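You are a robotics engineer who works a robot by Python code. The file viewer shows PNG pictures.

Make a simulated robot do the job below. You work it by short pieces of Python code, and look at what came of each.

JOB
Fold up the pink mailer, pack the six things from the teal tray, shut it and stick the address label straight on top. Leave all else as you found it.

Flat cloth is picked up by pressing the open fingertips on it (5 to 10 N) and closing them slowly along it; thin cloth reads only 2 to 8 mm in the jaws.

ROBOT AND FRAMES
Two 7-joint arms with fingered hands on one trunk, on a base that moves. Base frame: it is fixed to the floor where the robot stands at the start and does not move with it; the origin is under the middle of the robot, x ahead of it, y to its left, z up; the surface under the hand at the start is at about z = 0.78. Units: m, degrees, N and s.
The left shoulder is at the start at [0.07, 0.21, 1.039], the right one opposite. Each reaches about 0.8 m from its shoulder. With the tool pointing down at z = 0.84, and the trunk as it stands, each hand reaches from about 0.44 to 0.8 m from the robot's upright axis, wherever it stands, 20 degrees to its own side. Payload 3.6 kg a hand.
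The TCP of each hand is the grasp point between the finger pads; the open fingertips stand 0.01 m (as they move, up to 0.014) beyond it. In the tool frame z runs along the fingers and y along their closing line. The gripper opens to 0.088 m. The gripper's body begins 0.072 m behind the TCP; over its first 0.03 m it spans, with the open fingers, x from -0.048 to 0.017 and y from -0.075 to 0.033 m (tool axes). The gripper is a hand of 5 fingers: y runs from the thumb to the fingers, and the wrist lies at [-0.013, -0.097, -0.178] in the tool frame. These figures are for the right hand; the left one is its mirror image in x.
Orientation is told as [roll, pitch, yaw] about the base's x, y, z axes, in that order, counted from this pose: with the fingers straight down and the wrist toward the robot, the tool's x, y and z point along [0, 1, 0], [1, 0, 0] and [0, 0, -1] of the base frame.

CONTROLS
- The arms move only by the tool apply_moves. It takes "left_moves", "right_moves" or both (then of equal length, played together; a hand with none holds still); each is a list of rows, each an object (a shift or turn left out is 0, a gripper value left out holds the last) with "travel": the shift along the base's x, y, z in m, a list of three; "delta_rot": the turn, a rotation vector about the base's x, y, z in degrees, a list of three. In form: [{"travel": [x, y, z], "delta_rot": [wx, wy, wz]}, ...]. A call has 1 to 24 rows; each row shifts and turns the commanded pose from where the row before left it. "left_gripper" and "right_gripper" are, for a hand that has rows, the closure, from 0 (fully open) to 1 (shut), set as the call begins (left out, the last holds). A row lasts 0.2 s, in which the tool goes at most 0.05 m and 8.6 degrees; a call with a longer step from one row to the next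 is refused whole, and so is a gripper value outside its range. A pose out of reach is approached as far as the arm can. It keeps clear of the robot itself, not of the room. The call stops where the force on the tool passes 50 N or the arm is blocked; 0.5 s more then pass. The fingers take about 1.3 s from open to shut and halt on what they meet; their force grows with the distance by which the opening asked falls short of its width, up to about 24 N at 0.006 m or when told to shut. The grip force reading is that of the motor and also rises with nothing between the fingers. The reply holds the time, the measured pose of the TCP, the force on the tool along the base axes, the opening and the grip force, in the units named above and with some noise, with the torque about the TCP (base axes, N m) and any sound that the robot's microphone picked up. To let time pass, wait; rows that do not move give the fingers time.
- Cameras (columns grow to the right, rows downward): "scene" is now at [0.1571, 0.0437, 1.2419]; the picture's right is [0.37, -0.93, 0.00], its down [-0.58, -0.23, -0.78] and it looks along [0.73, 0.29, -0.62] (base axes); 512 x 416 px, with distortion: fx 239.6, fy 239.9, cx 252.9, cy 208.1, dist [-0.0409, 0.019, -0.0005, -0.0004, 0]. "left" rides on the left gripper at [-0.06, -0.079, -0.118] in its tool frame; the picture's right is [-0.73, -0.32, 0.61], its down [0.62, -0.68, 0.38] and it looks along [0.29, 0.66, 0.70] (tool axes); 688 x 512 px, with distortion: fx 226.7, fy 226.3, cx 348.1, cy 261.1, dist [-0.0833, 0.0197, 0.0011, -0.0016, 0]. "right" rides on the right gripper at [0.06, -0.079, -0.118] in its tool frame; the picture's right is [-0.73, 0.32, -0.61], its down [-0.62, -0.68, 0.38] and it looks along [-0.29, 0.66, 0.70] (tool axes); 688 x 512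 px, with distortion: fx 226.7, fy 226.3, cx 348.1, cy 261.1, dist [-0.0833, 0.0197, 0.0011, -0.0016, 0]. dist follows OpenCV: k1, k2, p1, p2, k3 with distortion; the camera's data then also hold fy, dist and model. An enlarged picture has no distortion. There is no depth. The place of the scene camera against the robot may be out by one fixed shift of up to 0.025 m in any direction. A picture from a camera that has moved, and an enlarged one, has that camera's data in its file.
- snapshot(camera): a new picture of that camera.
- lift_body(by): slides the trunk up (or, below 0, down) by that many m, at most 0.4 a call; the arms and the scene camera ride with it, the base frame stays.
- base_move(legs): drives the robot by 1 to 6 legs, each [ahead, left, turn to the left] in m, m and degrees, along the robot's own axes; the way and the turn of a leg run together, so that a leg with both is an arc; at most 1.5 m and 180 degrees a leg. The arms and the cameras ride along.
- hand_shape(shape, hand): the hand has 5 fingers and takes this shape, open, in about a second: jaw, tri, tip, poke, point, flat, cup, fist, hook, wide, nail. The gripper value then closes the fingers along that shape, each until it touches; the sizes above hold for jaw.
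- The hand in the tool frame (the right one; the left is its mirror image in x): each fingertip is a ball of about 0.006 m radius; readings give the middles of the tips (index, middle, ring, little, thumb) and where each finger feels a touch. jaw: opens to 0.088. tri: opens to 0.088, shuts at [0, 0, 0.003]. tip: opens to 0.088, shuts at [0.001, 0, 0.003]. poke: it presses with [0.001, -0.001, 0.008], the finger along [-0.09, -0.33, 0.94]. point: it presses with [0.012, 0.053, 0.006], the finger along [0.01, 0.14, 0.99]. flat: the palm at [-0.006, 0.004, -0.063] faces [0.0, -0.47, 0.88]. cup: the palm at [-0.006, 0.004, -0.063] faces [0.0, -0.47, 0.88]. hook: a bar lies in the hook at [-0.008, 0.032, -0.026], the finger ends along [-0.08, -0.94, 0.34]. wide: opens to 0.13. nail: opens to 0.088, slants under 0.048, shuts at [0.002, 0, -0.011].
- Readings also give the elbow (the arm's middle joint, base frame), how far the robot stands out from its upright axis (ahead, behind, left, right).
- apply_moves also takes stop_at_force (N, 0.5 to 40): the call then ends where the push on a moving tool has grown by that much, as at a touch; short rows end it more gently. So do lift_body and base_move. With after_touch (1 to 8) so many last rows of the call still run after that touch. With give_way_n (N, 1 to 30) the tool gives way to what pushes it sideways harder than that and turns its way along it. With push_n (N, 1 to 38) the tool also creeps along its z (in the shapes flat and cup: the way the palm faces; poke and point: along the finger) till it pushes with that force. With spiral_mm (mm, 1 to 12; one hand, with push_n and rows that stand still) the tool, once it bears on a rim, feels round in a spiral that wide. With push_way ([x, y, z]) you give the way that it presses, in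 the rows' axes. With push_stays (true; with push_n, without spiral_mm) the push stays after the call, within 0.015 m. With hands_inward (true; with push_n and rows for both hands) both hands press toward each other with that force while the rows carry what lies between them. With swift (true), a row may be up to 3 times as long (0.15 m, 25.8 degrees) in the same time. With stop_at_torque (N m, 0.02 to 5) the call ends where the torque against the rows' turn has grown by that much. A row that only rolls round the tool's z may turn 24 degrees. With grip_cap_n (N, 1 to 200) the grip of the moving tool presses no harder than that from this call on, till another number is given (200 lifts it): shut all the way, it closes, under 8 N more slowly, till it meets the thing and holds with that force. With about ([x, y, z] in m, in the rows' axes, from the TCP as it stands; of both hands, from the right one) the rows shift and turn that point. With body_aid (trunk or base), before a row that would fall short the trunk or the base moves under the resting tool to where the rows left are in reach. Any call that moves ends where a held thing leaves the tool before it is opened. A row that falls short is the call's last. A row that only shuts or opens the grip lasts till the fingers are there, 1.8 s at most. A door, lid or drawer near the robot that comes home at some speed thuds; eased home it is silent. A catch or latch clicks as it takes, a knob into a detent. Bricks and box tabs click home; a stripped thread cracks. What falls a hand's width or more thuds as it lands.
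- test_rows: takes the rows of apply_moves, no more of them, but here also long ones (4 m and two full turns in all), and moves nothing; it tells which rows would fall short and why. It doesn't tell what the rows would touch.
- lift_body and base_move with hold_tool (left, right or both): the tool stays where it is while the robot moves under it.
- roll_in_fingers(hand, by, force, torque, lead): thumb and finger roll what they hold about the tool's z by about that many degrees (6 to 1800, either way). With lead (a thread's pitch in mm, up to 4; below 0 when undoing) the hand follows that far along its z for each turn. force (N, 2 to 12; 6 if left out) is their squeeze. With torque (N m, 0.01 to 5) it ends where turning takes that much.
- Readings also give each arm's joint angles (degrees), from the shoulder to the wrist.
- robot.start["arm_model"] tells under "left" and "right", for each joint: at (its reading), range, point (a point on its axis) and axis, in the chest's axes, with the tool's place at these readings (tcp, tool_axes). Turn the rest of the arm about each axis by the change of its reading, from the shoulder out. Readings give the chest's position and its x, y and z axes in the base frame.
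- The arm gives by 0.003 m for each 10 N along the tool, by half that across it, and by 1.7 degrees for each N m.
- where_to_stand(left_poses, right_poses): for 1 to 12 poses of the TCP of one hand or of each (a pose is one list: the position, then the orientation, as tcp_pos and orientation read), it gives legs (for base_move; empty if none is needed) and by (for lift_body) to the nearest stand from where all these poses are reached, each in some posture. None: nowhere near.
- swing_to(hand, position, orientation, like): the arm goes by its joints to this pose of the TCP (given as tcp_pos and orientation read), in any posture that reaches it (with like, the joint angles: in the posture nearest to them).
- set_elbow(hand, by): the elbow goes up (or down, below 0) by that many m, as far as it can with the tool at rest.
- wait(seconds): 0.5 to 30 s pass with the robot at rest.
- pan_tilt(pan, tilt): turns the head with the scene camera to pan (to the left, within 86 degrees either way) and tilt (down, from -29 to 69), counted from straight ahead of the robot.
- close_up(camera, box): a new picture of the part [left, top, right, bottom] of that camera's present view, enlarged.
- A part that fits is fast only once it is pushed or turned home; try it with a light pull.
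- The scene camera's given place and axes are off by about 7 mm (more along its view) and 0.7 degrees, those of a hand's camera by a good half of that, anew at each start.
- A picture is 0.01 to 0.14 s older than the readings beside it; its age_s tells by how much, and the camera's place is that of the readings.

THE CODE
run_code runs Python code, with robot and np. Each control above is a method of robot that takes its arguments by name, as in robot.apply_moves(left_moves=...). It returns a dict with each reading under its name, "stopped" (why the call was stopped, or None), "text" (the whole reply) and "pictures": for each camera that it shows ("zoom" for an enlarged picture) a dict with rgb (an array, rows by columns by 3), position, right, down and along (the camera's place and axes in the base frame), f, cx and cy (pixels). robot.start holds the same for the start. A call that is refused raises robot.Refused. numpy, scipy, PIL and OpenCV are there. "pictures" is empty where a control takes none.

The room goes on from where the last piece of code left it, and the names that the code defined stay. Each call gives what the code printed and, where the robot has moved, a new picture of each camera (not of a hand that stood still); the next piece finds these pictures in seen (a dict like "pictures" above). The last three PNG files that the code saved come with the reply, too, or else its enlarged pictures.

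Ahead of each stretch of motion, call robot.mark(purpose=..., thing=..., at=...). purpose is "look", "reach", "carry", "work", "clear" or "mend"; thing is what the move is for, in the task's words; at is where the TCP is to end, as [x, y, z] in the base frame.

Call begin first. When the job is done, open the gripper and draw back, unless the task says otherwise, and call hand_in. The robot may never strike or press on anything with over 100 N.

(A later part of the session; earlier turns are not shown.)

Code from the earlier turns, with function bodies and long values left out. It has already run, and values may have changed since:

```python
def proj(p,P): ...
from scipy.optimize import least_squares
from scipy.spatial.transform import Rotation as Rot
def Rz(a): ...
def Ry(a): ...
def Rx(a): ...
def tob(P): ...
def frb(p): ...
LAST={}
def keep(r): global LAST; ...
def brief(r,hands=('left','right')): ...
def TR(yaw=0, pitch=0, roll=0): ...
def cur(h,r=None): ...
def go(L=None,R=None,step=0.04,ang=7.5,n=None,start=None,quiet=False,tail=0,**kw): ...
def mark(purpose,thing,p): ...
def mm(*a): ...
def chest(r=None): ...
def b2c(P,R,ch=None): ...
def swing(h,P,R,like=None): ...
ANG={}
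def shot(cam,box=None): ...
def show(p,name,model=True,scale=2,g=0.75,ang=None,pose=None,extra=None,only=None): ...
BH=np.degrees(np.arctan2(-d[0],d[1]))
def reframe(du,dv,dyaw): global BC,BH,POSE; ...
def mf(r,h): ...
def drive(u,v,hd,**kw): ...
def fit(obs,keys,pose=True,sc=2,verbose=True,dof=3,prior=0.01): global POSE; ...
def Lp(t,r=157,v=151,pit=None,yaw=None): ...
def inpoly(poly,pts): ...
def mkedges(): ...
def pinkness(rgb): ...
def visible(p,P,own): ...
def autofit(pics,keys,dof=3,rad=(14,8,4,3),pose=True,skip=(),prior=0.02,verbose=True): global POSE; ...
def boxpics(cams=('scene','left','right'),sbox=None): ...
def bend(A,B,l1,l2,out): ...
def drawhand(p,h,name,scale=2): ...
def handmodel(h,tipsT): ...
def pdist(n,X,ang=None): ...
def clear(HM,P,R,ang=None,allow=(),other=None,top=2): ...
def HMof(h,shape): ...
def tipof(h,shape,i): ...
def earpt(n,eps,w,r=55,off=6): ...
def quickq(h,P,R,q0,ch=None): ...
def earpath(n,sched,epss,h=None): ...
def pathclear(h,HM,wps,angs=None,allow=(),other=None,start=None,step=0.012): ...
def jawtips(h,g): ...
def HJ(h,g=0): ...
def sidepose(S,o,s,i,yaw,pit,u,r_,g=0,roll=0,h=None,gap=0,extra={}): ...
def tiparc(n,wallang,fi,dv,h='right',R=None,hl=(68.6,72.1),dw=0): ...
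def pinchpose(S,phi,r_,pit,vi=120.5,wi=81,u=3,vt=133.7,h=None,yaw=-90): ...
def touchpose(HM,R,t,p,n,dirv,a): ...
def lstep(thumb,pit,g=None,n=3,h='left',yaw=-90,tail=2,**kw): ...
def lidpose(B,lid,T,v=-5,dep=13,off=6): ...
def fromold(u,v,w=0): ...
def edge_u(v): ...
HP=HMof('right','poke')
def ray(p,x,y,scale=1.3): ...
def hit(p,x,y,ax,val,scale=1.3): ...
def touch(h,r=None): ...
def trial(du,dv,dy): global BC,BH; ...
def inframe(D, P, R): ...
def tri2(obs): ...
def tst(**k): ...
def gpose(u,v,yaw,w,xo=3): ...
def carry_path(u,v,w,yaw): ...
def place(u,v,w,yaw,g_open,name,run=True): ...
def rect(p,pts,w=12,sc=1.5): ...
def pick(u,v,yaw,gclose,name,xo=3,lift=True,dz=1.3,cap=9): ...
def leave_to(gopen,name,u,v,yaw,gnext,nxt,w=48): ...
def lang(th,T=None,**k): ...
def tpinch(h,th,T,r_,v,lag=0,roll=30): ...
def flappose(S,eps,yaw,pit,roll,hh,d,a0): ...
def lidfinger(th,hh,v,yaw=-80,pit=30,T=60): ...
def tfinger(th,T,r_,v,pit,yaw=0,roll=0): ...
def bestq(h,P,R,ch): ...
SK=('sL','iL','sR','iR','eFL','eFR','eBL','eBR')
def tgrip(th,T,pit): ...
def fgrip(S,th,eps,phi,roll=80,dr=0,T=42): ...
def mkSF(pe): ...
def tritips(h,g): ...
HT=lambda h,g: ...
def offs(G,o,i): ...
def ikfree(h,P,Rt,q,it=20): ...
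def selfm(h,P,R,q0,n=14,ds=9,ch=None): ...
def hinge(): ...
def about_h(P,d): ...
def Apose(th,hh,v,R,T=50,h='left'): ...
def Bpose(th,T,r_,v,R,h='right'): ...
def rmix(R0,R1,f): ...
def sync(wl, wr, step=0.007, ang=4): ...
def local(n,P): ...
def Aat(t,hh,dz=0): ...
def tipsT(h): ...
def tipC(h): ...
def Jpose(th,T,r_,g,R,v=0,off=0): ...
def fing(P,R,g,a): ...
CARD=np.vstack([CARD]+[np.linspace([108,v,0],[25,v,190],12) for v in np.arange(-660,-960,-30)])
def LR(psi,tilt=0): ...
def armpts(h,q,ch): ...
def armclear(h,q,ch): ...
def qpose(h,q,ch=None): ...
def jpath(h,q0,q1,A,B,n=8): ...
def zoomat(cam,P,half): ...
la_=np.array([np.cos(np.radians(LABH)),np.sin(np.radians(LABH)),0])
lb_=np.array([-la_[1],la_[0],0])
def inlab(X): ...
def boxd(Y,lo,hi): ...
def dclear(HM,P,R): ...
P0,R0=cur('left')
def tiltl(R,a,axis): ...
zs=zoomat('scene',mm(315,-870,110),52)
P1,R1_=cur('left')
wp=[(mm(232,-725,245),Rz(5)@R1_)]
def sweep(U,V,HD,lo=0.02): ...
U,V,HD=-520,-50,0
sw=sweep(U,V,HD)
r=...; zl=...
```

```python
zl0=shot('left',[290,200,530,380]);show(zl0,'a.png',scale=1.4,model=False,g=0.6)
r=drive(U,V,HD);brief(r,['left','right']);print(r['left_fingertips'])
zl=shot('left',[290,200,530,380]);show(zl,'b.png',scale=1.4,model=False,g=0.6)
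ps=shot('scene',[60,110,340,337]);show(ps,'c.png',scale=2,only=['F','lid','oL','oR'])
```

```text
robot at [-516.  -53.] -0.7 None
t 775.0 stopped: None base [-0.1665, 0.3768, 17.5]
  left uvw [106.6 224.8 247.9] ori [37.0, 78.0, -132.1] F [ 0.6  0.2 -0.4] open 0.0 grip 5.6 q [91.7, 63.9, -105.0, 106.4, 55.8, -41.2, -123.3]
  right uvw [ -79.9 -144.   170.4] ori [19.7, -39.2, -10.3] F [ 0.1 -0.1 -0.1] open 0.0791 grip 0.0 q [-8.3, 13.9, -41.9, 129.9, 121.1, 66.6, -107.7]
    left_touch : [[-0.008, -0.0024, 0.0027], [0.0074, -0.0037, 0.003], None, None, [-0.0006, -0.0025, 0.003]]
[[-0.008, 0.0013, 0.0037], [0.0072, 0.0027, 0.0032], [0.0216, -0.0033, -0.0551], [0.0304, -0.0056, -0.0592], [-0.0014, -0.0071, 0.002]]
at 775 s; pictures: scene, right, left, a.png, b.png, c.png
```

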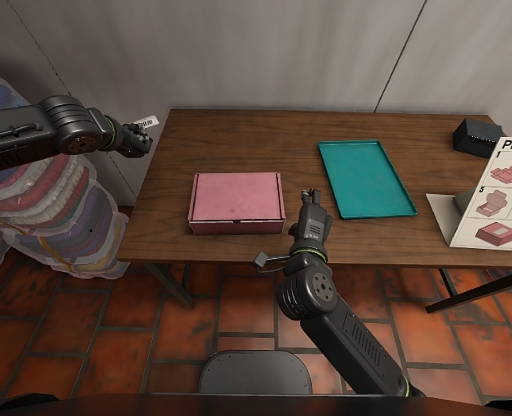

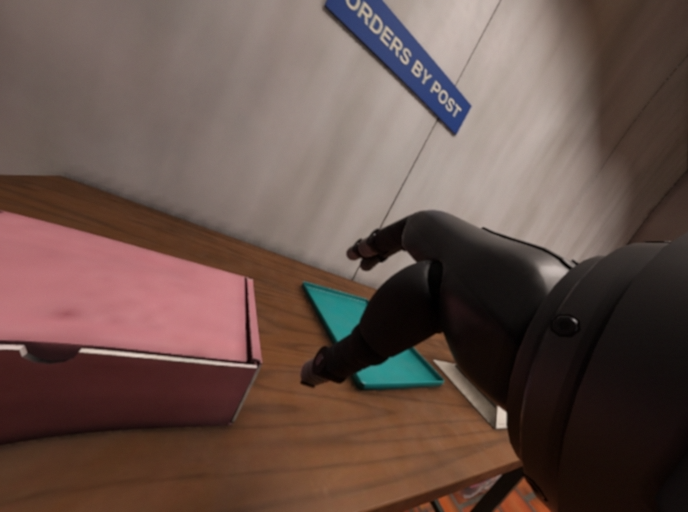

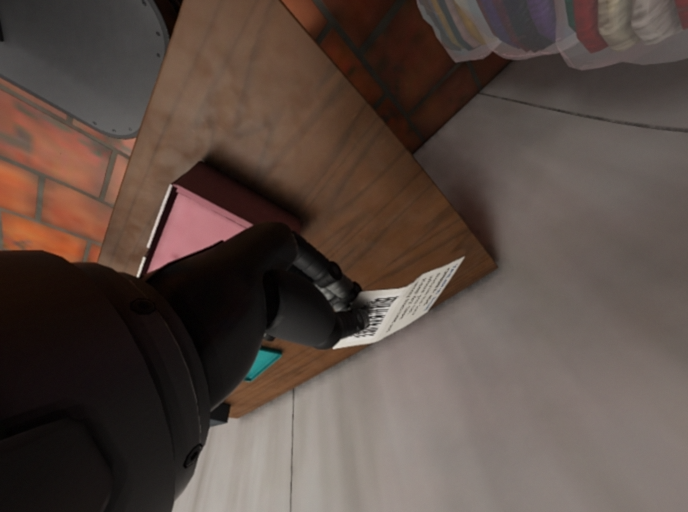

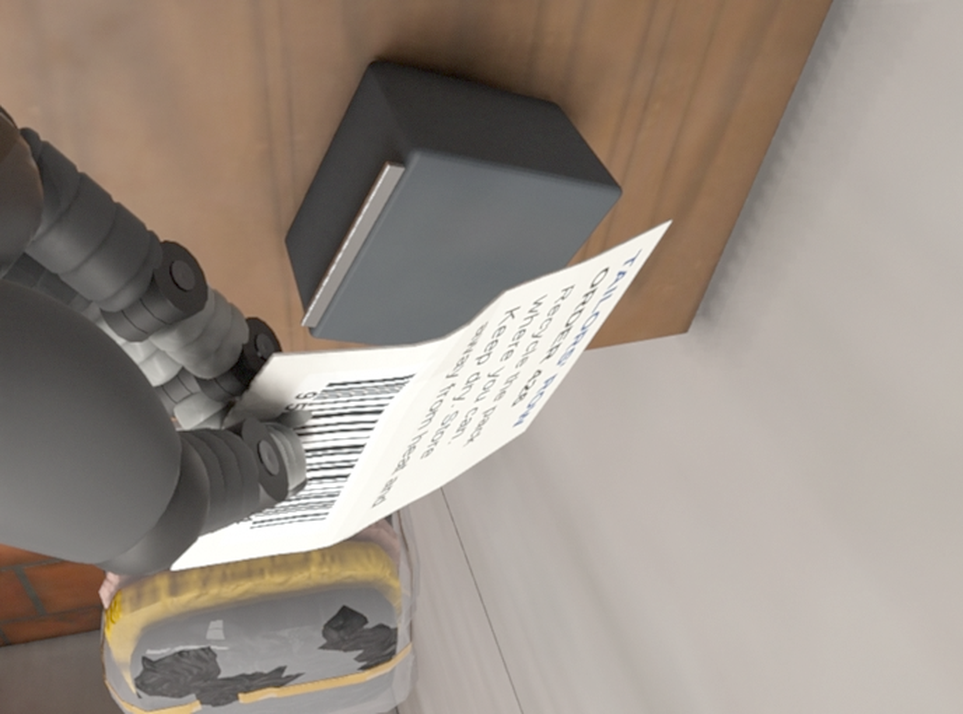

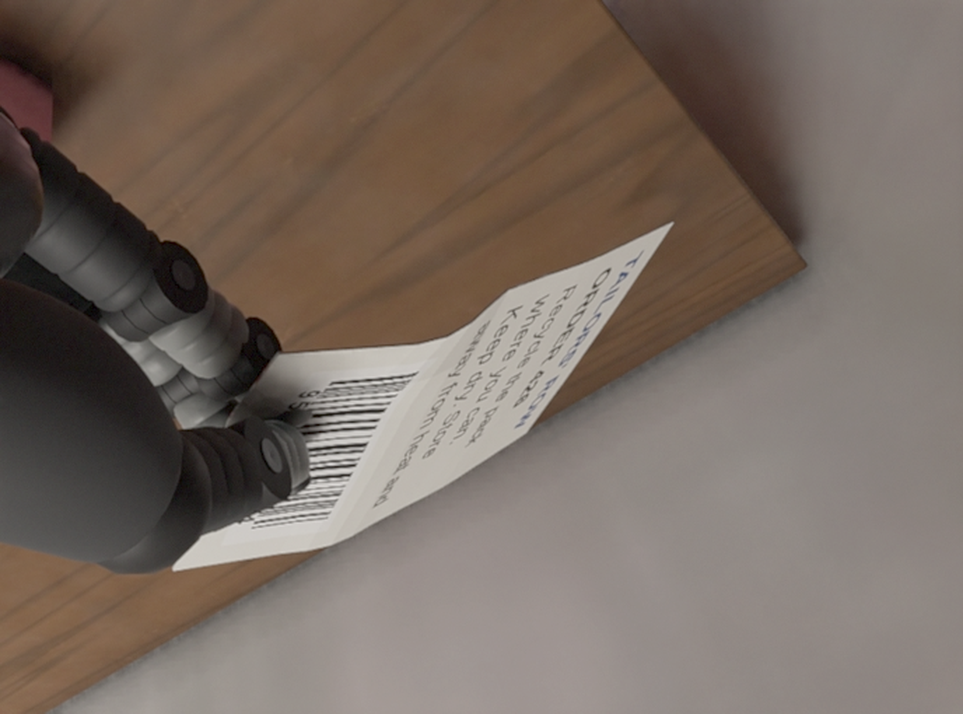

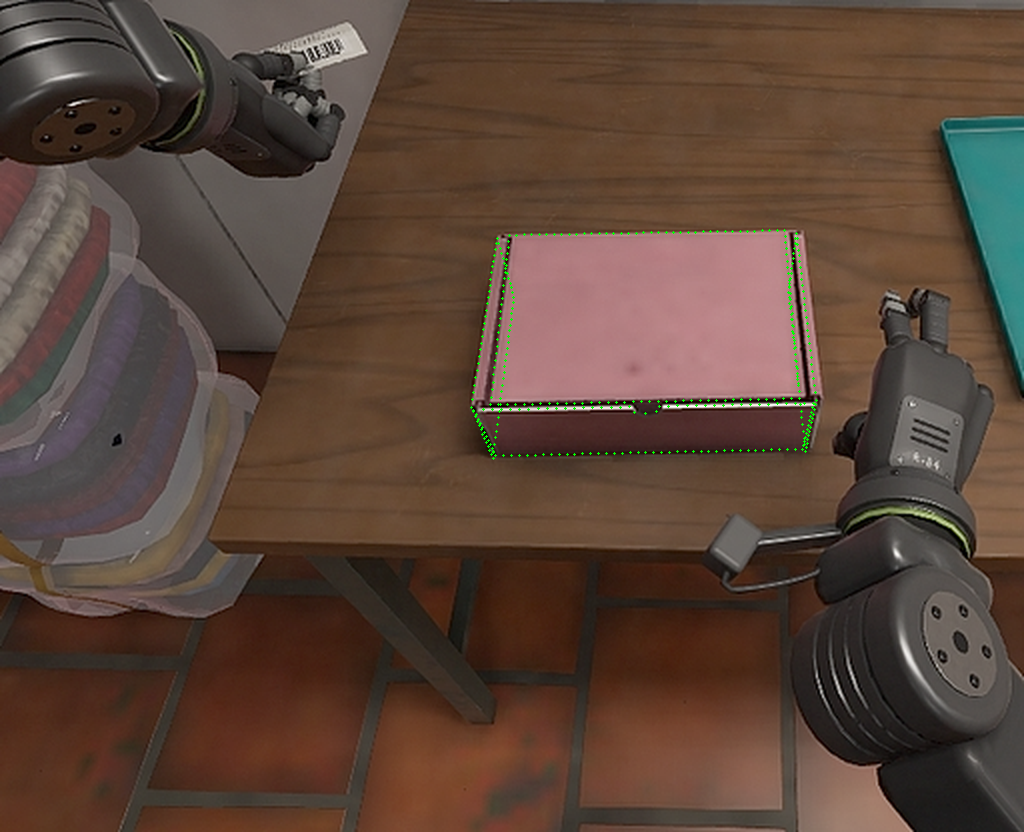

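```python
zs=zoomat('scene',cur('left')[0]+mm(10,-10,0),22);show(zs,'a.png',scale=2,model=False)
LW=76.5;LL=115.
def labpts(x):
    o=x[:3];Rm=Rot.from_rotvec(x[3:6]).as_matrix();L1,L2,b1,b2=x[6:10];out={};p=np.zeros(3);ang=0
    for i,(ln,b) in enumerate(((0,0),(L1,0),(L2,b1),(LL-L1-L2,b2))):
        ang+=b;p=p+ln*np.array([np.cos(np.radians(ang)),0,-np.sin(np.radians(ang))])
        out['L%d'%i]=o+Rm@(p+[0,LW/2,0]);out['R%d'%i]=o+Rm@(p-[0,LW/2,0])
    return out,Rm
def fitlab(obs,x0,pinch=None,fix=None):
    def f(x):
        Pp,Rm=labpts(x);res=[]
        for p_,sc,d_,wt in obs:
            for k,q in d_.items(): res+=list((((proj(p_,frb(Pp[k][None]/1000))[0]+0.5)*sc-0.5)-q)*wt)
        if pinch is not None: res.append(3*((pinch-x[:3])@Rm[:,2]))
        if fix is not None: res+=list(5*(x[6:8]-fix))
        return np.array(res)
    s=least_squares(f,x0);Pp,Rm=labpts(s.x);print('rms',np.sqrt(np.mean(s.fun**2)).round(2),'x',s.x[[0,1,2,6,7,8,9]].round(1),'tab axis',Rm[:,0].round(3),'width axis',Rm[:,1].round(3))
    print({k:v.round(1).tolist() for k,v in Pp.items()});return s.x
P,R=cur('left');pin=(P+R@np.array([0,-0.003,0.003]))*1000
hd0=np.degrees(np.arctan2(R[1,2],R[0,2]))+37;print(hd0)
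x0=np.r_[pin-Rz(hd0)@np.array([8,7,0]),Rot.from_matrix(Rz(hd0)@Ry(10)).as_rotvec(),38,15,20,-5]
ob={'L0':(278,352),'L1':(447,337),'L2':(508,290),'L3':(673,222),'R0':(173,570),'R1':(328,547),'R3':(527,433)}
XL=fitlab([(zl,1.4,ob,1)],x0,pin)
Pp,Rm=labpts(XL);print('pinch in tab',((pin-XL[:3])@Rm).round(1))
show(zs,'a.png',scale=2,model=False,extra=np.array(list(Pp.values()))/1000)
pb_=shot('scene',[170,150,310,264]);pr_=shot('right')
autofit([pb_,pr_],['lid'],3,rad=(8,5,4,3),prior=0.05,skip=tuple(SK)+('T','fL','fR'))
show(pb_,'b.png',scale=2,model=False)
```

```text
29.0457241885817
rms 4.6 x [109.7 210.7 251.6  34.9  20.9  28.  -12.7] tab axis [ 0.861  0.481 -0.163] width axis [-0.488  0.873 -0.001]
{'L0': [91.1, 244.1, 251.5], 'R0': [128.4, 177.3, 251.6], 'L1': [121.2, 260.9, 245.8], 'R1': [158.5, 194.2, 245.9], 'L2': [135.7, 269.0, 233.1], 'R2': [173.0, 202.3, 233.2], 'L3': [182.6, 295.2, 208.4], 'R3': [219.9, 228.5, 208.5]}
pinch in tab [ 7.2 12.  -0.1]
pose [40.4  1.6  1.1] {'lid': (101.6, 6)} med px 0.72 n 115
at 775 s; pictures: a.png, b.png
```

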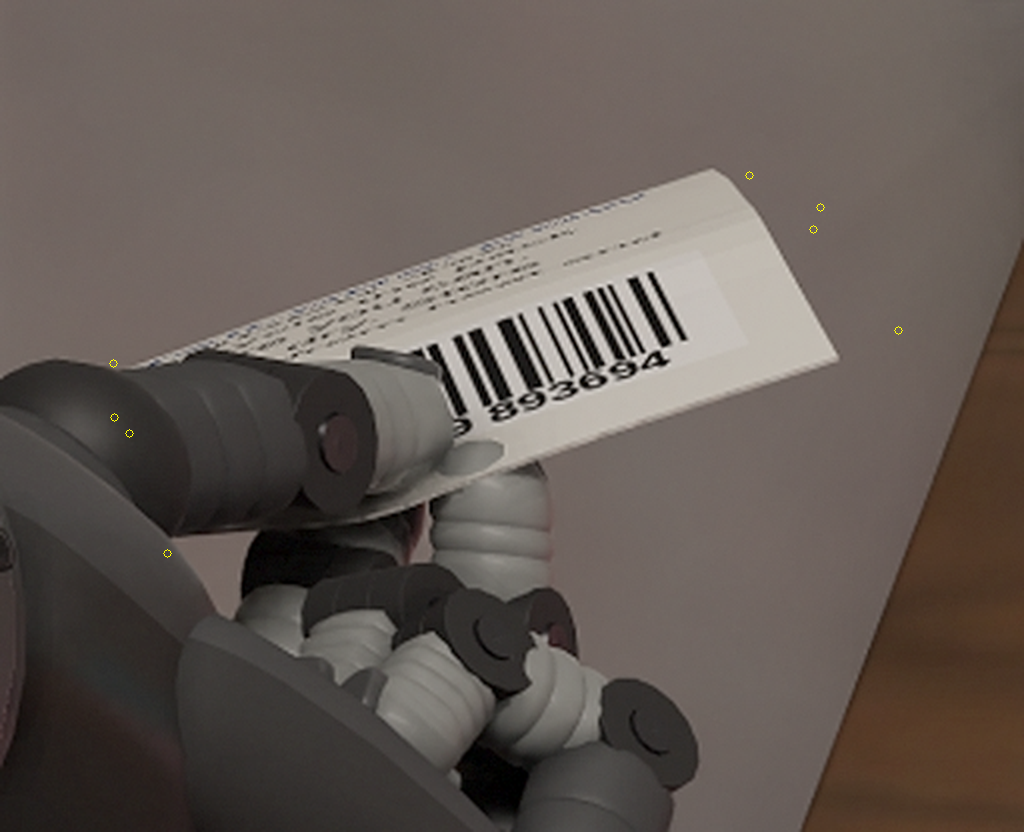

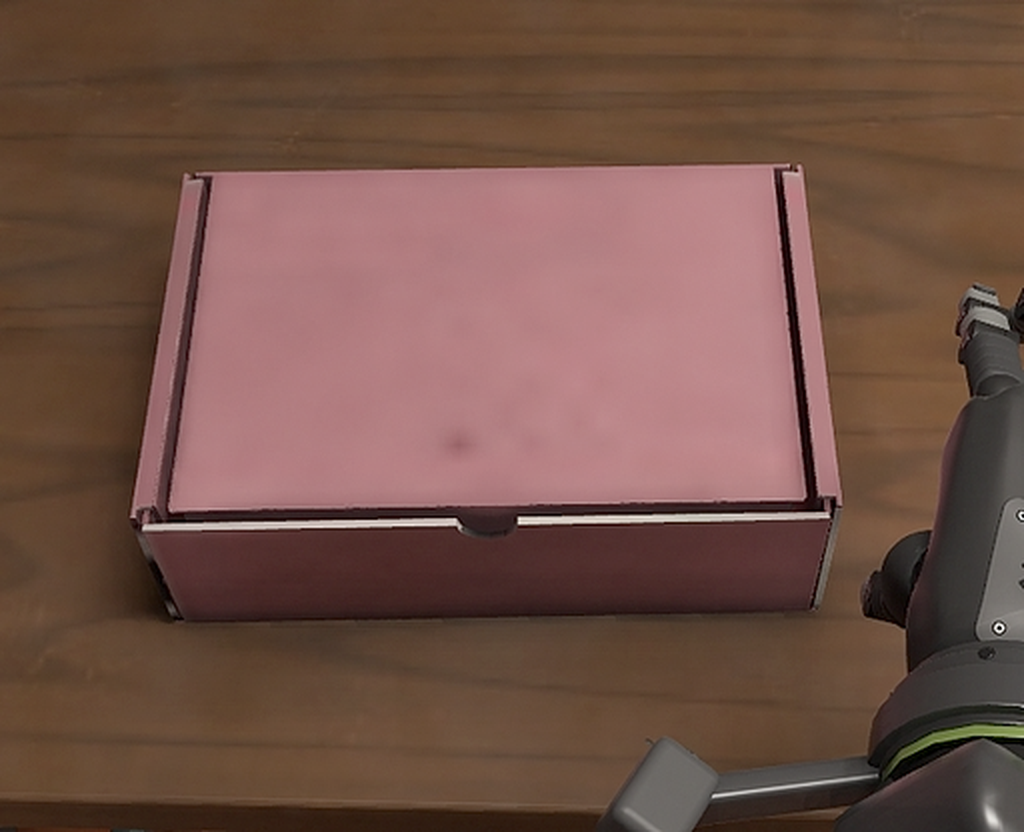

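```python
for k,q,w in (('BL',(211,174),79),('BR',(775,167),79),('FL',(168,512),73),('FR',(806,500),73),('oBL',(185,176),80),('oBR',(803,167),80),('oFL',(133,514),80),('oFR',(841,503),80),('Fl',(147,527),77),('Fr',(829,516),77)): print(k,hit(pb_,*q,2,w,2))
RT_=R.T@Rm;OT_=R.T@(XL[:3]/1000-P)       # tab frame in the tool frame
FT_=R.T@((Pp['L3']+Pp['R3'])/2000-P)
reframe(40.4,1.6,1.0);ANG.update(lid=95.5,T=87,fL=90,fR=90)
P,R=cur('left');print(P*1000,(R@RT_)[:,1])
def Lpose(tilt,pos):  # tab tilted nose-down by tilt, label square to the box; pos = pinch point
    Rr=Ry(tilt)@RT_.T;return np.array(pos)/1000-Rr@np.array([0,-0.003,0.003]),Rr
print((Ry(10)@[1,0,0]))
HLo=handmodel('left',tritips('left',0.86))
for tilt in (5,10,20,30,40):
    for hh in (20,25,30,35):
        Pq,Rq=Lpose(tilt,(-46,-8.5,76+hh));c=clear(HLo,Pq,Rq,ANG,top=1)[0]
        q=ikfree('left',*b2c(Pq,Rq),[70,60,-90,110,50,-30,-130.])
        print(tilt,hh,c,end=' | ')
    print(quickq('left',Pq,Rq,[70,60,-90,110,50,-30,-130.]).round(0))
for yaw in (45,60,75):
    RP=TR(yaw,20,0);Pq,Rq=Lpose(20,(-46,-8.5,104));Pr=mm(35,-20.5,79)-RP@np.array([0.001,-0.001,0.008])
    print(yaw,clear(HP,Pr,RP,ANG,other=(HLo,Pq,Rq),top=4),[quickq('right',x_,RP,[40,50,-60,90,50,-45,0.]).round(0) for x_ in (Pr,Pr+mm(-85,0,0))])
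```

```text
BL [119.4 117.7  79. ]
BR [ 123.6 -113.5   79. ]
FL [-39.6 114.3  73. ]
FR [ -34.7 -115.9   73. ]
oBL [117.3 127.9  80. ]
oBR [ 122.6 -124.9   80. ]
oFL [-44.8 124.6  80. ]
oFR [ -40.4 -127.3   80. ]
Fl [-48.4 119.7  77. ]
Fr [ -43.9 -123.1   77. ]
[ 70.073444   221.97175886 247.8607356 ] [-0.47266239  0.88124288 -0.00112014]
[ 0.98480775  0.         -0.17364818]
5 20 (-8, 'f0', 'F') | 5 25 (-8, 'f1', 'lid') | 5 30 (-7, 'f1', 'F') | 5 35 (-4, 'f1', 'F') | [  51.   44.  -88.  113.   19.  -43. -122.]
10 20 (-8, 'f1', 'F') | 10 25 (-7, 'f1', 'F') | 10 30 (-5, 'f1', 'F') | 10 35 (-1, 'f1', 'F') | [  55.   44.  -89.  113.   28.  -43. -124.]
20 20 (-6, 'f1', 'T') | 20 25 (-2, 'f1', 'F') | 20 30 (1, 'f1', 'F') | 20 35 (5, 'f1', 'F') | [  62.   44.  -92.  111.   47.  -44. -130.]
30 20 (-1, 'f1', 'T') | 30 25 (3, 'f1', 'F') | 30 30 (7, 'f1', 'F') | 30 35 (12, 'f1', 'F') | [  68.   42.  -94.  106.   65.  -45. -137.]
40 20 (1, 't0', 'lid') | 40 25 (6, 't0', 'lid') | 40 30 (11, 't0', 'lid') | 40 35 (16, 't0', 'lid') | [  71.   40.  -95.  101.   83.  -49. -145.]
45 [(2, 't0', 'lid'), (40, 'thenar', 'other t4'), (45, 't0', 'B'), (68, 'thenar', 'fR')] [array([ 49.,  21., -70.,  78.,  43., -29.,  11.]), array([ 42.,  29., -71., 100.,  24., -36.,  30.])]
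60 [(2, 't0', 'lid'), (45, 't0', 'B'), (52, 'thenar', 'other t4'), (61, 'thenar', 'fR')] [array([ 52.,  19., -69.,  69.,  83., -31., -34.]), array([ 44.,  29., -70.,  94.,  58., -31.,  -8.])]
75 [(2, 't0', 'lid'), (43, 'f2', 'B'), (56, 'thenar', 'fR'), (57, 'thenar', 'iR')] [array([ 56.,  15., -69.,  55., 109., -43., -67.]), array([ 49.,  28., -72.,  84.,  92., -35., -45.])]
at 775 s; pictures: none, as the robot has not moved
```

```python
RP=TR(55,20,0);PH=mm(25,-125,165)
qR=np.array(LAST['right_joint angles']);qT=quickq('right',PH,RP,[44,35,-70,95,60,-35,-5.]);print(qT.round(0))
print([(qpose('right',qR+(qT-qR)*s)[0]*1000).round(0).tolist() for s in np.linspace(0,1,8)])
mark('reach','address label',PH)
r=keep(robot.hand_shape(shape='poke',hand='right'))
r=keep(swing('right',PH,RP,like=qT))
Pq,Rq=Lpose(10,(0,0,0));fe=Pq+Rq@FT_;print('far edge from pinch',fe*1000)
Pq=Pq+mm(57.5,-21,79+16)-fe
wp=[(0.5*cur('left')[0]+0.5*Pq+mm(-15,0,12),rmix(cur('left')[1],Rq,0.55)),(Pq,Rq,0.7)]
print(Pq*1000,tst(L=wp+[Lpose(32,(-44.5,-9,105))]),pathclear('left',HT('left',1.0),wp,ANG,other=(HP,*cur('right'))))
```

```text
[ 53.  38. -62.  89.  80. -38. -23.]
[[-127.0, -144.0, 172.0], [-83.0, -102.0, 219.0], [-61.0, -56.0, 250.0], [-52.0, -18.0, 258.0], [-44.0, 0.0, 243.0], [-28.0, -10.0, 213.0], [-4.0, -52.0, 182.0], [25.0, -125.0, 165.0]]
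t 779.0 stopped: None base [-0.1665, 0.3767, 17.5]
  right uvw [  25.1 -125.6  164.7] ori [-0.1, -19.9, 74.5] F [0.7 0.4 0.9] open 0.0001 grip 0.1 q [51.3, 38.2, -59.8, 90.6, 78.8, -38.7, -22.0]
    left_touch : [[-0.0076, -0.0019, 0.0027], [0.0067, -0.0017, 0.0034], None, None, [-0.0011, -0.0036, 0.0024]]
far edge from pinch [ 97.29885358 -12.00178417 -42.89669077]
[-42.80649259  -7.21333591 135.49495987] every row is in reach [((28, 'f1', 'F'), (np.float64(-43.0), np.float64(-7.0), np.float64(135.0))), ((32, 'f1', 'F'), (np.float64(-40.0), np.float64(-1.0), np.float64(140.0))), ((37, 'f1', 'F'), (np.float64(-38.0), np.float64(6.0), np.float64(144.0)))]
at 779 s; pictures: scene, right
```

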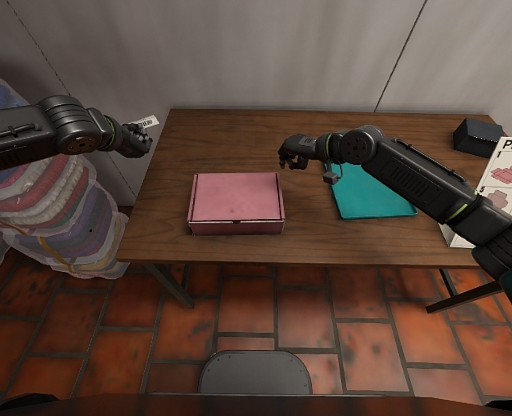

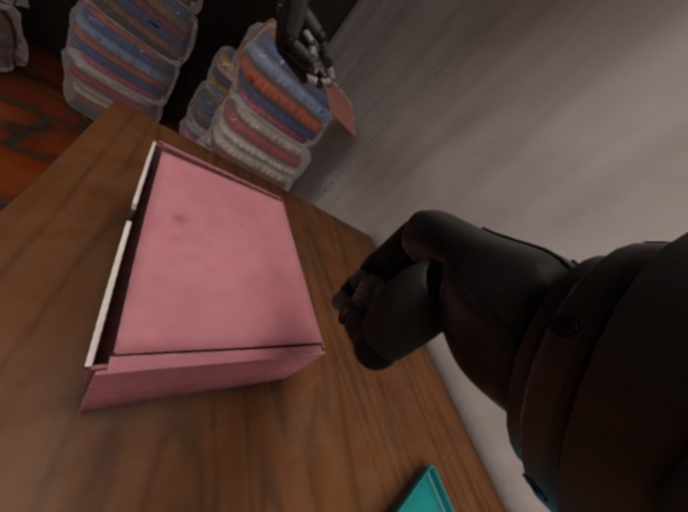

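```python
CARD=(CARD-[40.4,1.6,0])@Rz(1.0)
print('right arm to card',armclear('right',np.array(LAST['right_joint angles']),chest()))
mark('carry','address label',Pq)
r=go(L=wp,step=0.03,ang=6,tail=3)
zl=zoomat('left',mm(10,-20,105),140);zr=zoomat('right',mm(10,-20,105),140);zs=zoomat('scene',mm(0,-10,100),62)
show(zs,'a.png',scale=2,model=False);show(zl,'b.png',scale=1.5,model=False,g=0.6);show(zr,'c.png',scale=1.5,model=False,g=0.6)
```

```text
right arm to card 264.54734695126785
t 782.2 stopped: None base [-0.1665, 0.3768, 17.5]
  left uvw [-41.   -8.1 136. ] ori [36.6, 77.6, -160.7] F [-0.4 -0.8  0.4] open 0.0 grip 5.7 q [72.7, 44.3, -105.3, 116.1, 27.8, -40.7, -111.3]
    left_mean force : [0.2, -0.37, 0.04]
    left_touch : [[-0.0083, -0.0018, 0.0032], [0.0066, -0.0016, 0.0034], None, None, [-0.0006, -0.0033, 0.0029]]
    right_mean force : [0.15, 0.03, 0.23]
    left joints allow a turn about the tool's z of : [50.0, -300.0]
at 782 s; pictures: scene, left, a.png, b.png, c.png
```

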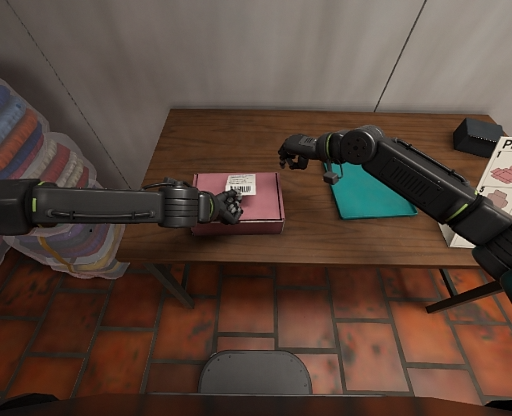

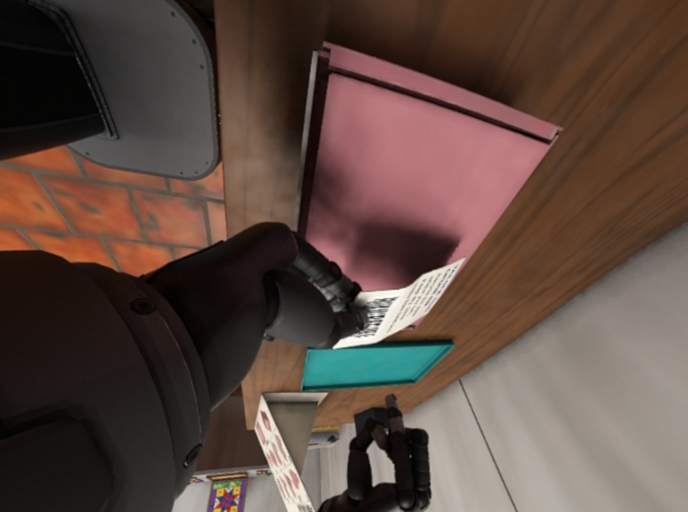

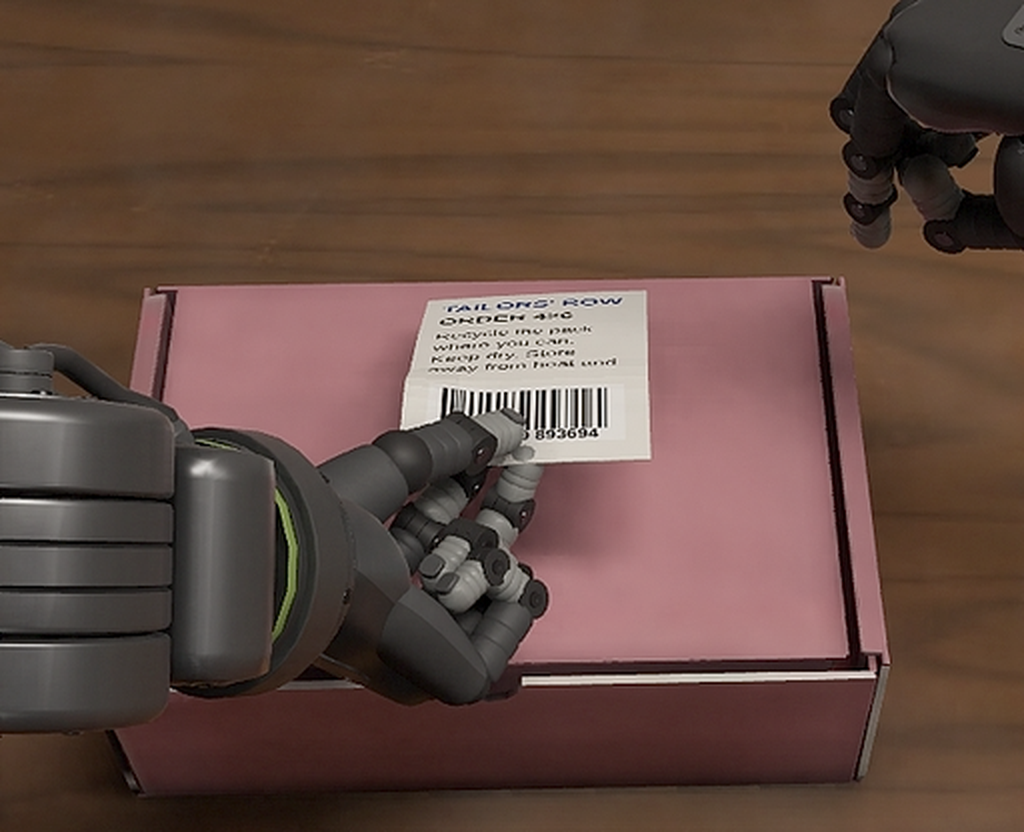

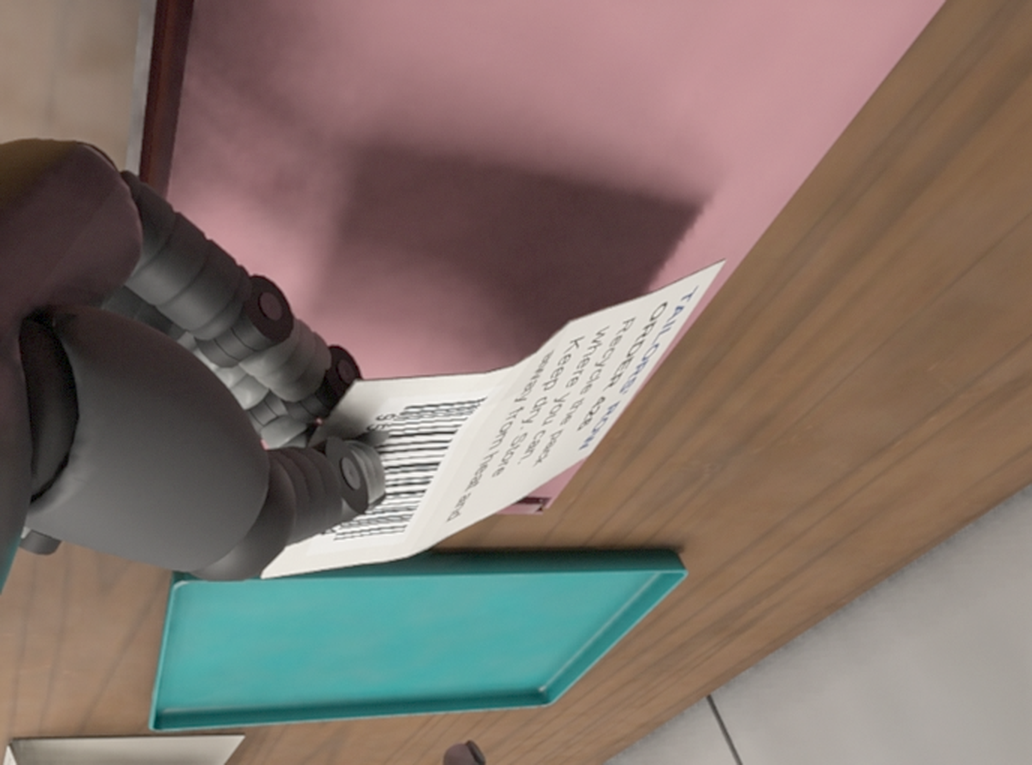

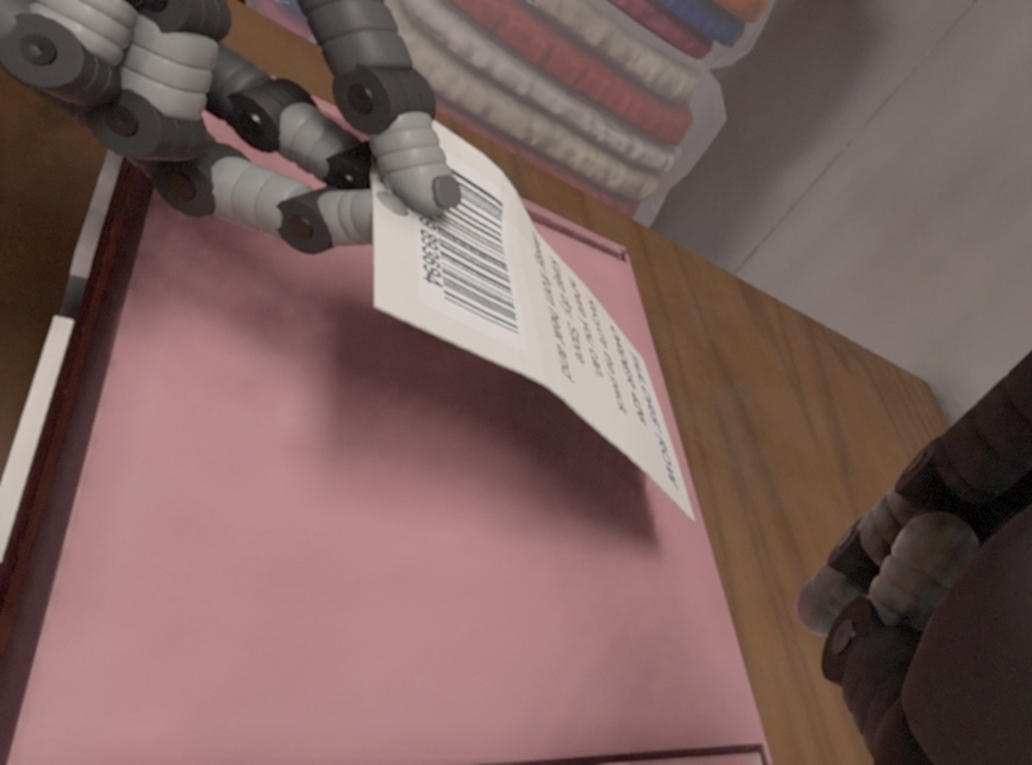

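```python
def T3(**k):
    c={'s':(zs,2),'l':(zl,1.5),'r':(zr,1.5)};return tri2([(c[n][0],*q,c[n][1]) for n,q in k.items()])
fl=T3(s=(428,299),l=(726,260));fr=T3(s=(646,290),l=(581,461),r=(695,521));fr2=T3(s=(646,290),l=(581,461));nr=T3(s=(651,459),l=(261,577),r=(375,307));kr=T3(s=(650,378),l=(412,555),r=(540,383))
print(fl,fr,fr2,nr,kr)
print('lid BR',T3(s=(812,283),l=(538,497),r=(757,745)),'lid BL',T3(s=(177,291),r=(620,256)))
print('lid back edge in scene',hit(zs,177,291,2,79,2),hit(zs,812,283,2,79,2),hit(zs,850,657,2,73,2))
w_=(fl[0][2]+fr[0][2])/2
for nm,p_,sc,a,b in (('s',zs,2,(428,299),(646,290)),('l',zl,1.5,(726,260),(581,461))):
    A,B=hit(p_,*a,2,w_,sc),hit(p_,*b,2,w_,sc);print(nm,A,B,np.degrees(np.arctan2(-(A-B)[0],(A-B)[1])).round(1))
A,B=hit(zl,944,0,2,79,1.5),hit(zl,548,507,2,79,1.5);print('lid back edge in left',A,B,np.degrees(np.arctan2(-(A-B)[0],(A-B)[1])).round(1))
d=fr[0]-nr[0];print('right edge heading',np.degrees(np.arctan2(d[1],d[0])).round(1),np.linalg.norm(d))
A,B=hit(zl,356,379,2,nr[0][2],1.5),hit(zl,261,577,2,nr[0][2],1.5);print('near edge',A,B,np.degrees(np.arctan2(-(A-B)[0],(A-B)[1])).round(1),np.linalg.norm(A-B))
A,B=hit(zs,540,463,2,nr[0][2],2),hit(zs,651,459,2,nr[0][2],2);print('near edge scene',np.degrees(np.arctan2(-(A-B)[0],(A-B)[1])).round(1))
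```

```text
(array([55.5, 21. , 99.3]), np.float64(0.0)) (array([ 53.8, -55.6, 104.3]), np.float64(1.1)) (array([ 52.1, -54.5, 105.5]), np.float64(0.3)) (array([-48.3, -52.8, 141.7]), np.float64(0.8)) (array([-11.1, -52.9, 135.9]), np.float64(1.6))
lid BR (array([  78.2, -116.5,   79.2]), np.float64(2.0)) lid BL (array([ 76.5, 113.1,  81.9]), np.float64(0.4))
lid back edge in scene [ 79.6 114.   79. ] [  79.5 -115.8   79. ] [ -77.1 -116.7   73. ]
s [ 53.1  20.7 101.8] [ 56.  -54.6 101.8] 2.2
l [ 52.7  22.8 101.8] [ 55.8 -59.4 101.8] 2.2
lid back edge in left [82.4 82.7 79. ] [  83. -122.   79.] 0.2
right edge heading -1.6 108.77044635377754
near edge [-44.6  17.6 141.7] [-47.8 -53.5 141.7] -2.6 71.17197482155458
near edge scene 1.6
at 782 s; pictures: none, as the robot has not moved
```

```python
obsS={'L3':(428,299),'R3':(646,290),'R0':(651,459),'R1':(650,378),'L1':(403,384)}
obsL={'L3':(726,260),'R3':(581,461),'R0':(261,577),'R1':(412,555),'L0':(356,379),'L1':(512,367)}
obsR={'R3':(695,521),'R0':(375,307),'R1':(540,383)}
def fit2():
    def f(x):
        Pp,Rm=labpts(np.r_[x[:7],20,x[7],0]);res=[]
        for i,(p_,sc,d_) in enumerate(((zs,2,obsS),(zl,1.5,obsL),(zr,1.5,obsR))):
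            off=x[8+3*i:11+3*i]
            for k,q in d_.items(): res+=list((((proj(p_,frb((Pp[k]+off)[None]/1000))[0]+0.5)*sc-0.5)-q)*(0.4 if k[1]=='1' else 1))
            res+=list(off*1.0)
        return np.array(res)
    s=least_squares(f,np.r_[-48,-15,139,0,0.15,0,38,18,np.zeros(9)]);Pp,Rm=labpts(np.r_[s.x[:7],20,s.x[7],0])
    print('rms',np.sqrt(np.mean(s.fun**2)).round(2),s.x[6:].round(1),'tab',Rm[:,0].round(3),'width',Rm[:,1].round(3));print({k:v.round(1).tolist() for k,v in Pp.items()});return Pp,Rm
Pp,Rm=fit2()
P,R=cur('left');pin=(P+R@np.array([0,-0.003,0.003]))*1000;print('pinch',pin,(pin-(Pp['L0']+Pp['R0'])/2)@Rm)
```

```text
rms 3.65 [36.1 18.9 -0.5  1.8 -0.8  1.3 -3.9 -1.  -0.8  2.1  1.8] tab [ 0.988 -0.009 -0.157] width [ 0.009  1.    -0.002]
{'L0': [-46.5, 21.2, 140.9], 'R0': [-47.2, -55.3, 141.1], 'L1': [-10.9, 20.8, 135.3], 'R1': [-11.5, -55.7, 135.5], 'L2': [6.8, 20.7, 125.9], 'R2': [6.1, -55.8, 126.1], 'L3': [58.8, 20.2, 98.3], 'R3': [58.2, -56.3, 98.5]}
pinch [-37.95838715  -9.8743435  138.37357262] [ 9.14370025  7.29332786 -1.22524809]
at 782 s; pictures: none, as the robot has not moved
```

```python
Rc=Rz(0.5)@Rx(2)@R
def Lp(dt,pos):
    Rr=Ry(dt)@Rc;return np.array(pos)/1000-Rr@np.array([0,-0.003,0.003]),Rr
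wp=[Lp(6,(-35,-13,127)),Lp(8,(-36.5,-13,121))]
mark('carry','address label',wp[-1][0])
r=go(L=wp,step=0.004,ang=3,tail=3)
zl=zoomat('left',mm(10,-20,95),140);zr=zoomat('right',mm(10,-20,95),140);zs=zoomat('scene',mm(0,-10,90),62)
show(zs,'a.png',scale=2,model=False);show(zl,'b.png',scale=1.5,model=False,g=0.6);show(zr,'c.png',scale=1.5,model=False,g=0.6)
```

```text
t 783.9 stopped: None base [-0.1665, 0.3768, 17.5]
  left uvw [-42.7 -10.7 119.8] ori [31.3, 69.5, -165.4] F [1.4 0.7 0.1] open 0.0 grip 6.2 q [77.5, 40.8, -109.6, 112.2, 41.2, -39.3, -114.8]
    left_mean force : [0.16, -0.31, 0.27]
    left_touch : [[-0.0076, -0.0022, 0.0033], [0.0065, -0.0018, 0.0034], None, None, [-0.0014, -0.0027, 0.0023]]
    right_mean force : [-0.09, 0.12, 0.1]
    left joints allow a turn about the tool's z of : [70.0, -30.0]
at 784 s; pictures: scene, left, a.png, b.png, c.png
```

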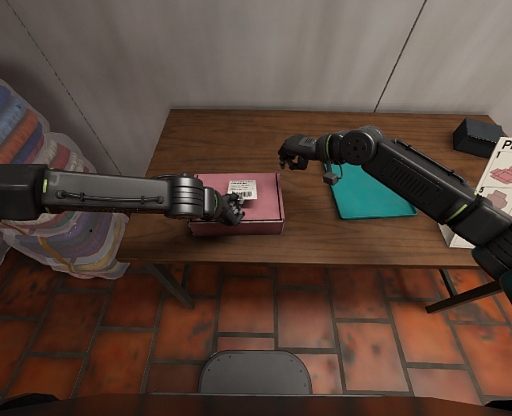

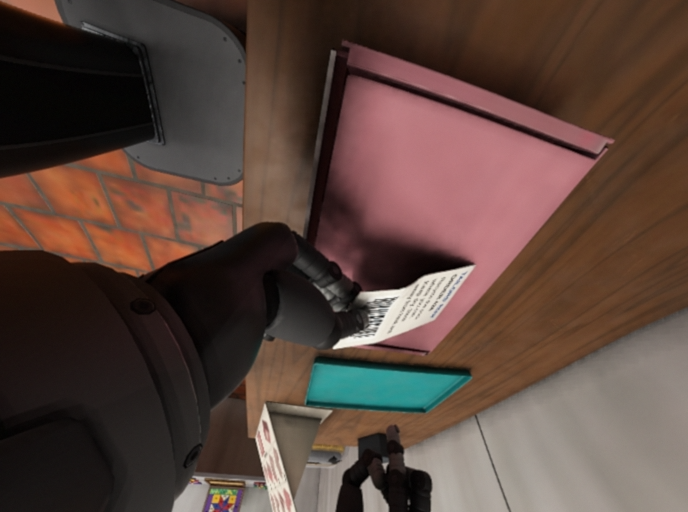

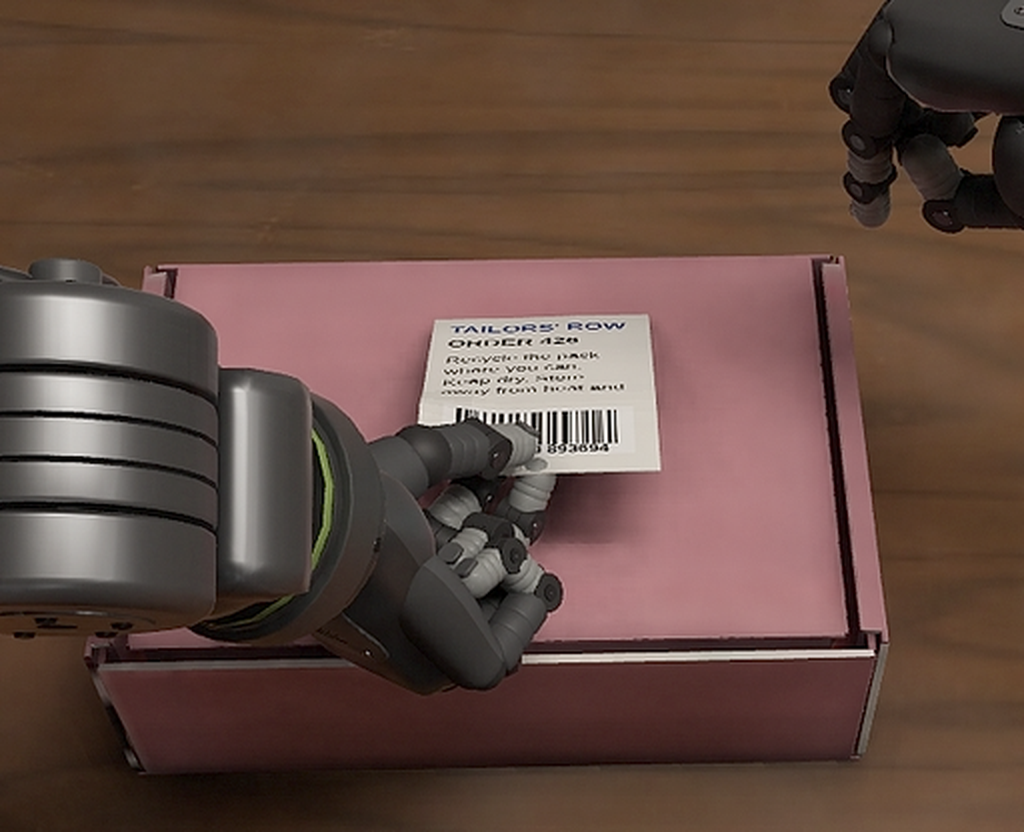

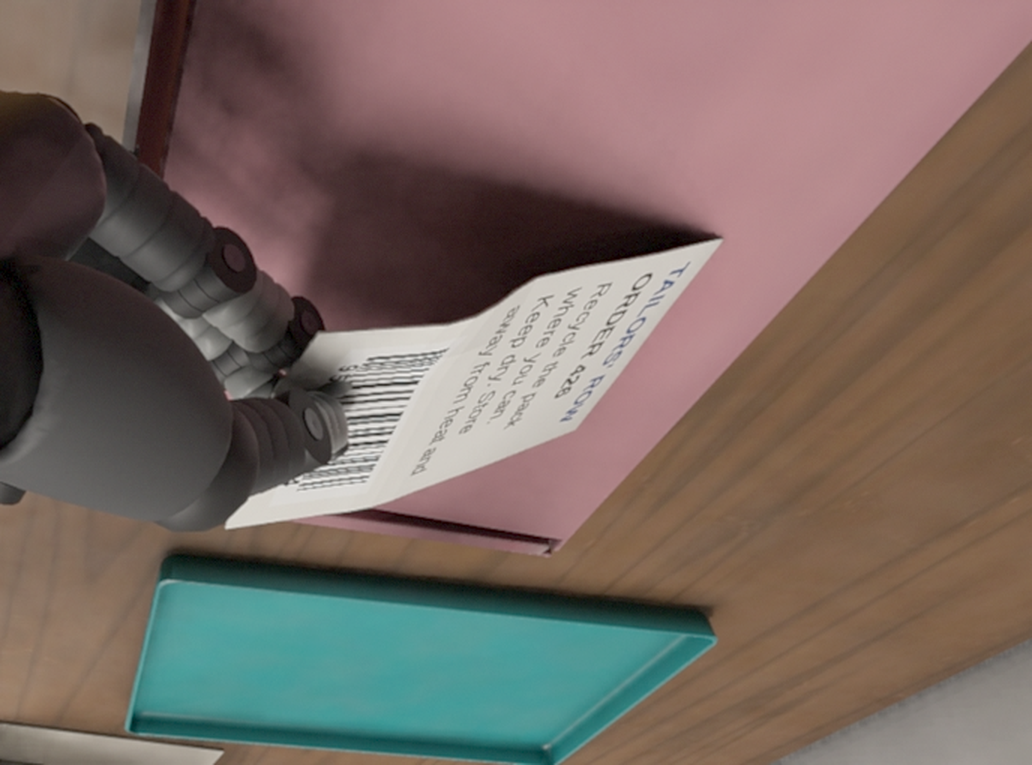

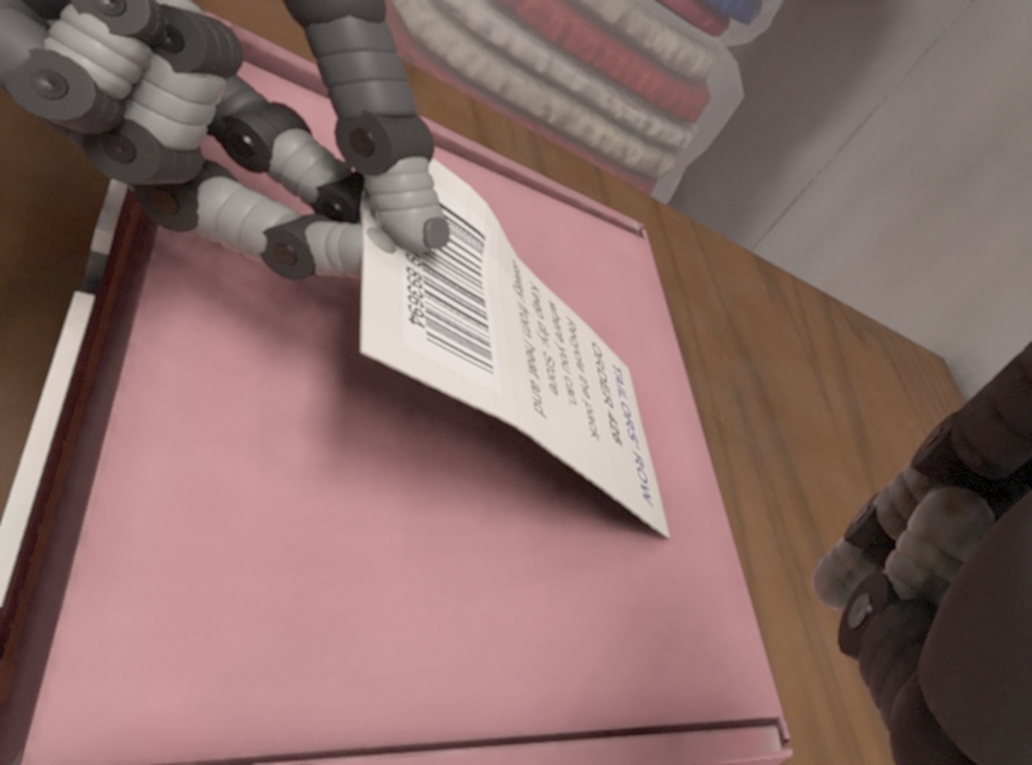

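```python
def edge(p_,sc,a,b,w):
    A,B=hit(p_,*a,2,w,sc),hit(p_,*b,2,w,sc);return A[:2],B[:2],np.degrees(np.arctan2(-(A-B)[0],(A-B)[1])).round(1),np.linalg.norm(A-B).round(1)
print('scene label',edge(zs,2,(435,318),(649,314),79),'lid',edge(zs,2,(178,265),(812,257),79))
print('left label',edge(zl,1.5,(723,238),(577,429),79),'lid',edge(zl,1.5,(1031,42),(558,548),79))
print('right label',edge(zr,1.5,(631,366),(669,539),79),'lid',edge(zr,1.5,(645,232),(778,715),79))
nr=T3(s=(661,470),l=(226,528),r=(361,352));print(nr)
P,R=cur('left');print('pinch',(P+R@np.array([0,-0.003,0.003]))*1000)
hm=handmodel('left',tipsT('left'));print(clear(hm,P,R,ANG))
```

```text
scene label (array([54.8, 20. ]), array([ 55.3, -56.1]), np.float64(0.4), np.float64(76.1)) lid (array([ 81.9, 114. ]), array([  81.7, -116.3]), np.float64(-0.0), np.float64(230.3))
left label (array([53.3, 21. ]), array([ 55.4, -54.8]), np.float64(1.6), np.float64(75.8)) lid (array([81.4, 79.3]), array([  81.8, -119.4]), np.float64(0.1), np.float64(198.7))
right label (array([57.1, 22.7]), array([ 56.2, -55.4]), np.float64(-0.7), np.float64(78.1)) lid (array([ 83.4, 121.1]), array([  82. , -115.6]), np.float64(-0.3), np.float64(236.7))
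(array([-47.8, -56. , 124.6]), np.float64(0.5))
pinch [-39.3865375  -12.49019768 121.6730388 ]
[(21, 'f1', 'F'), (22, 'f1', 'lid')]
at 784 s; pictures: none, as the robot has not moved
```

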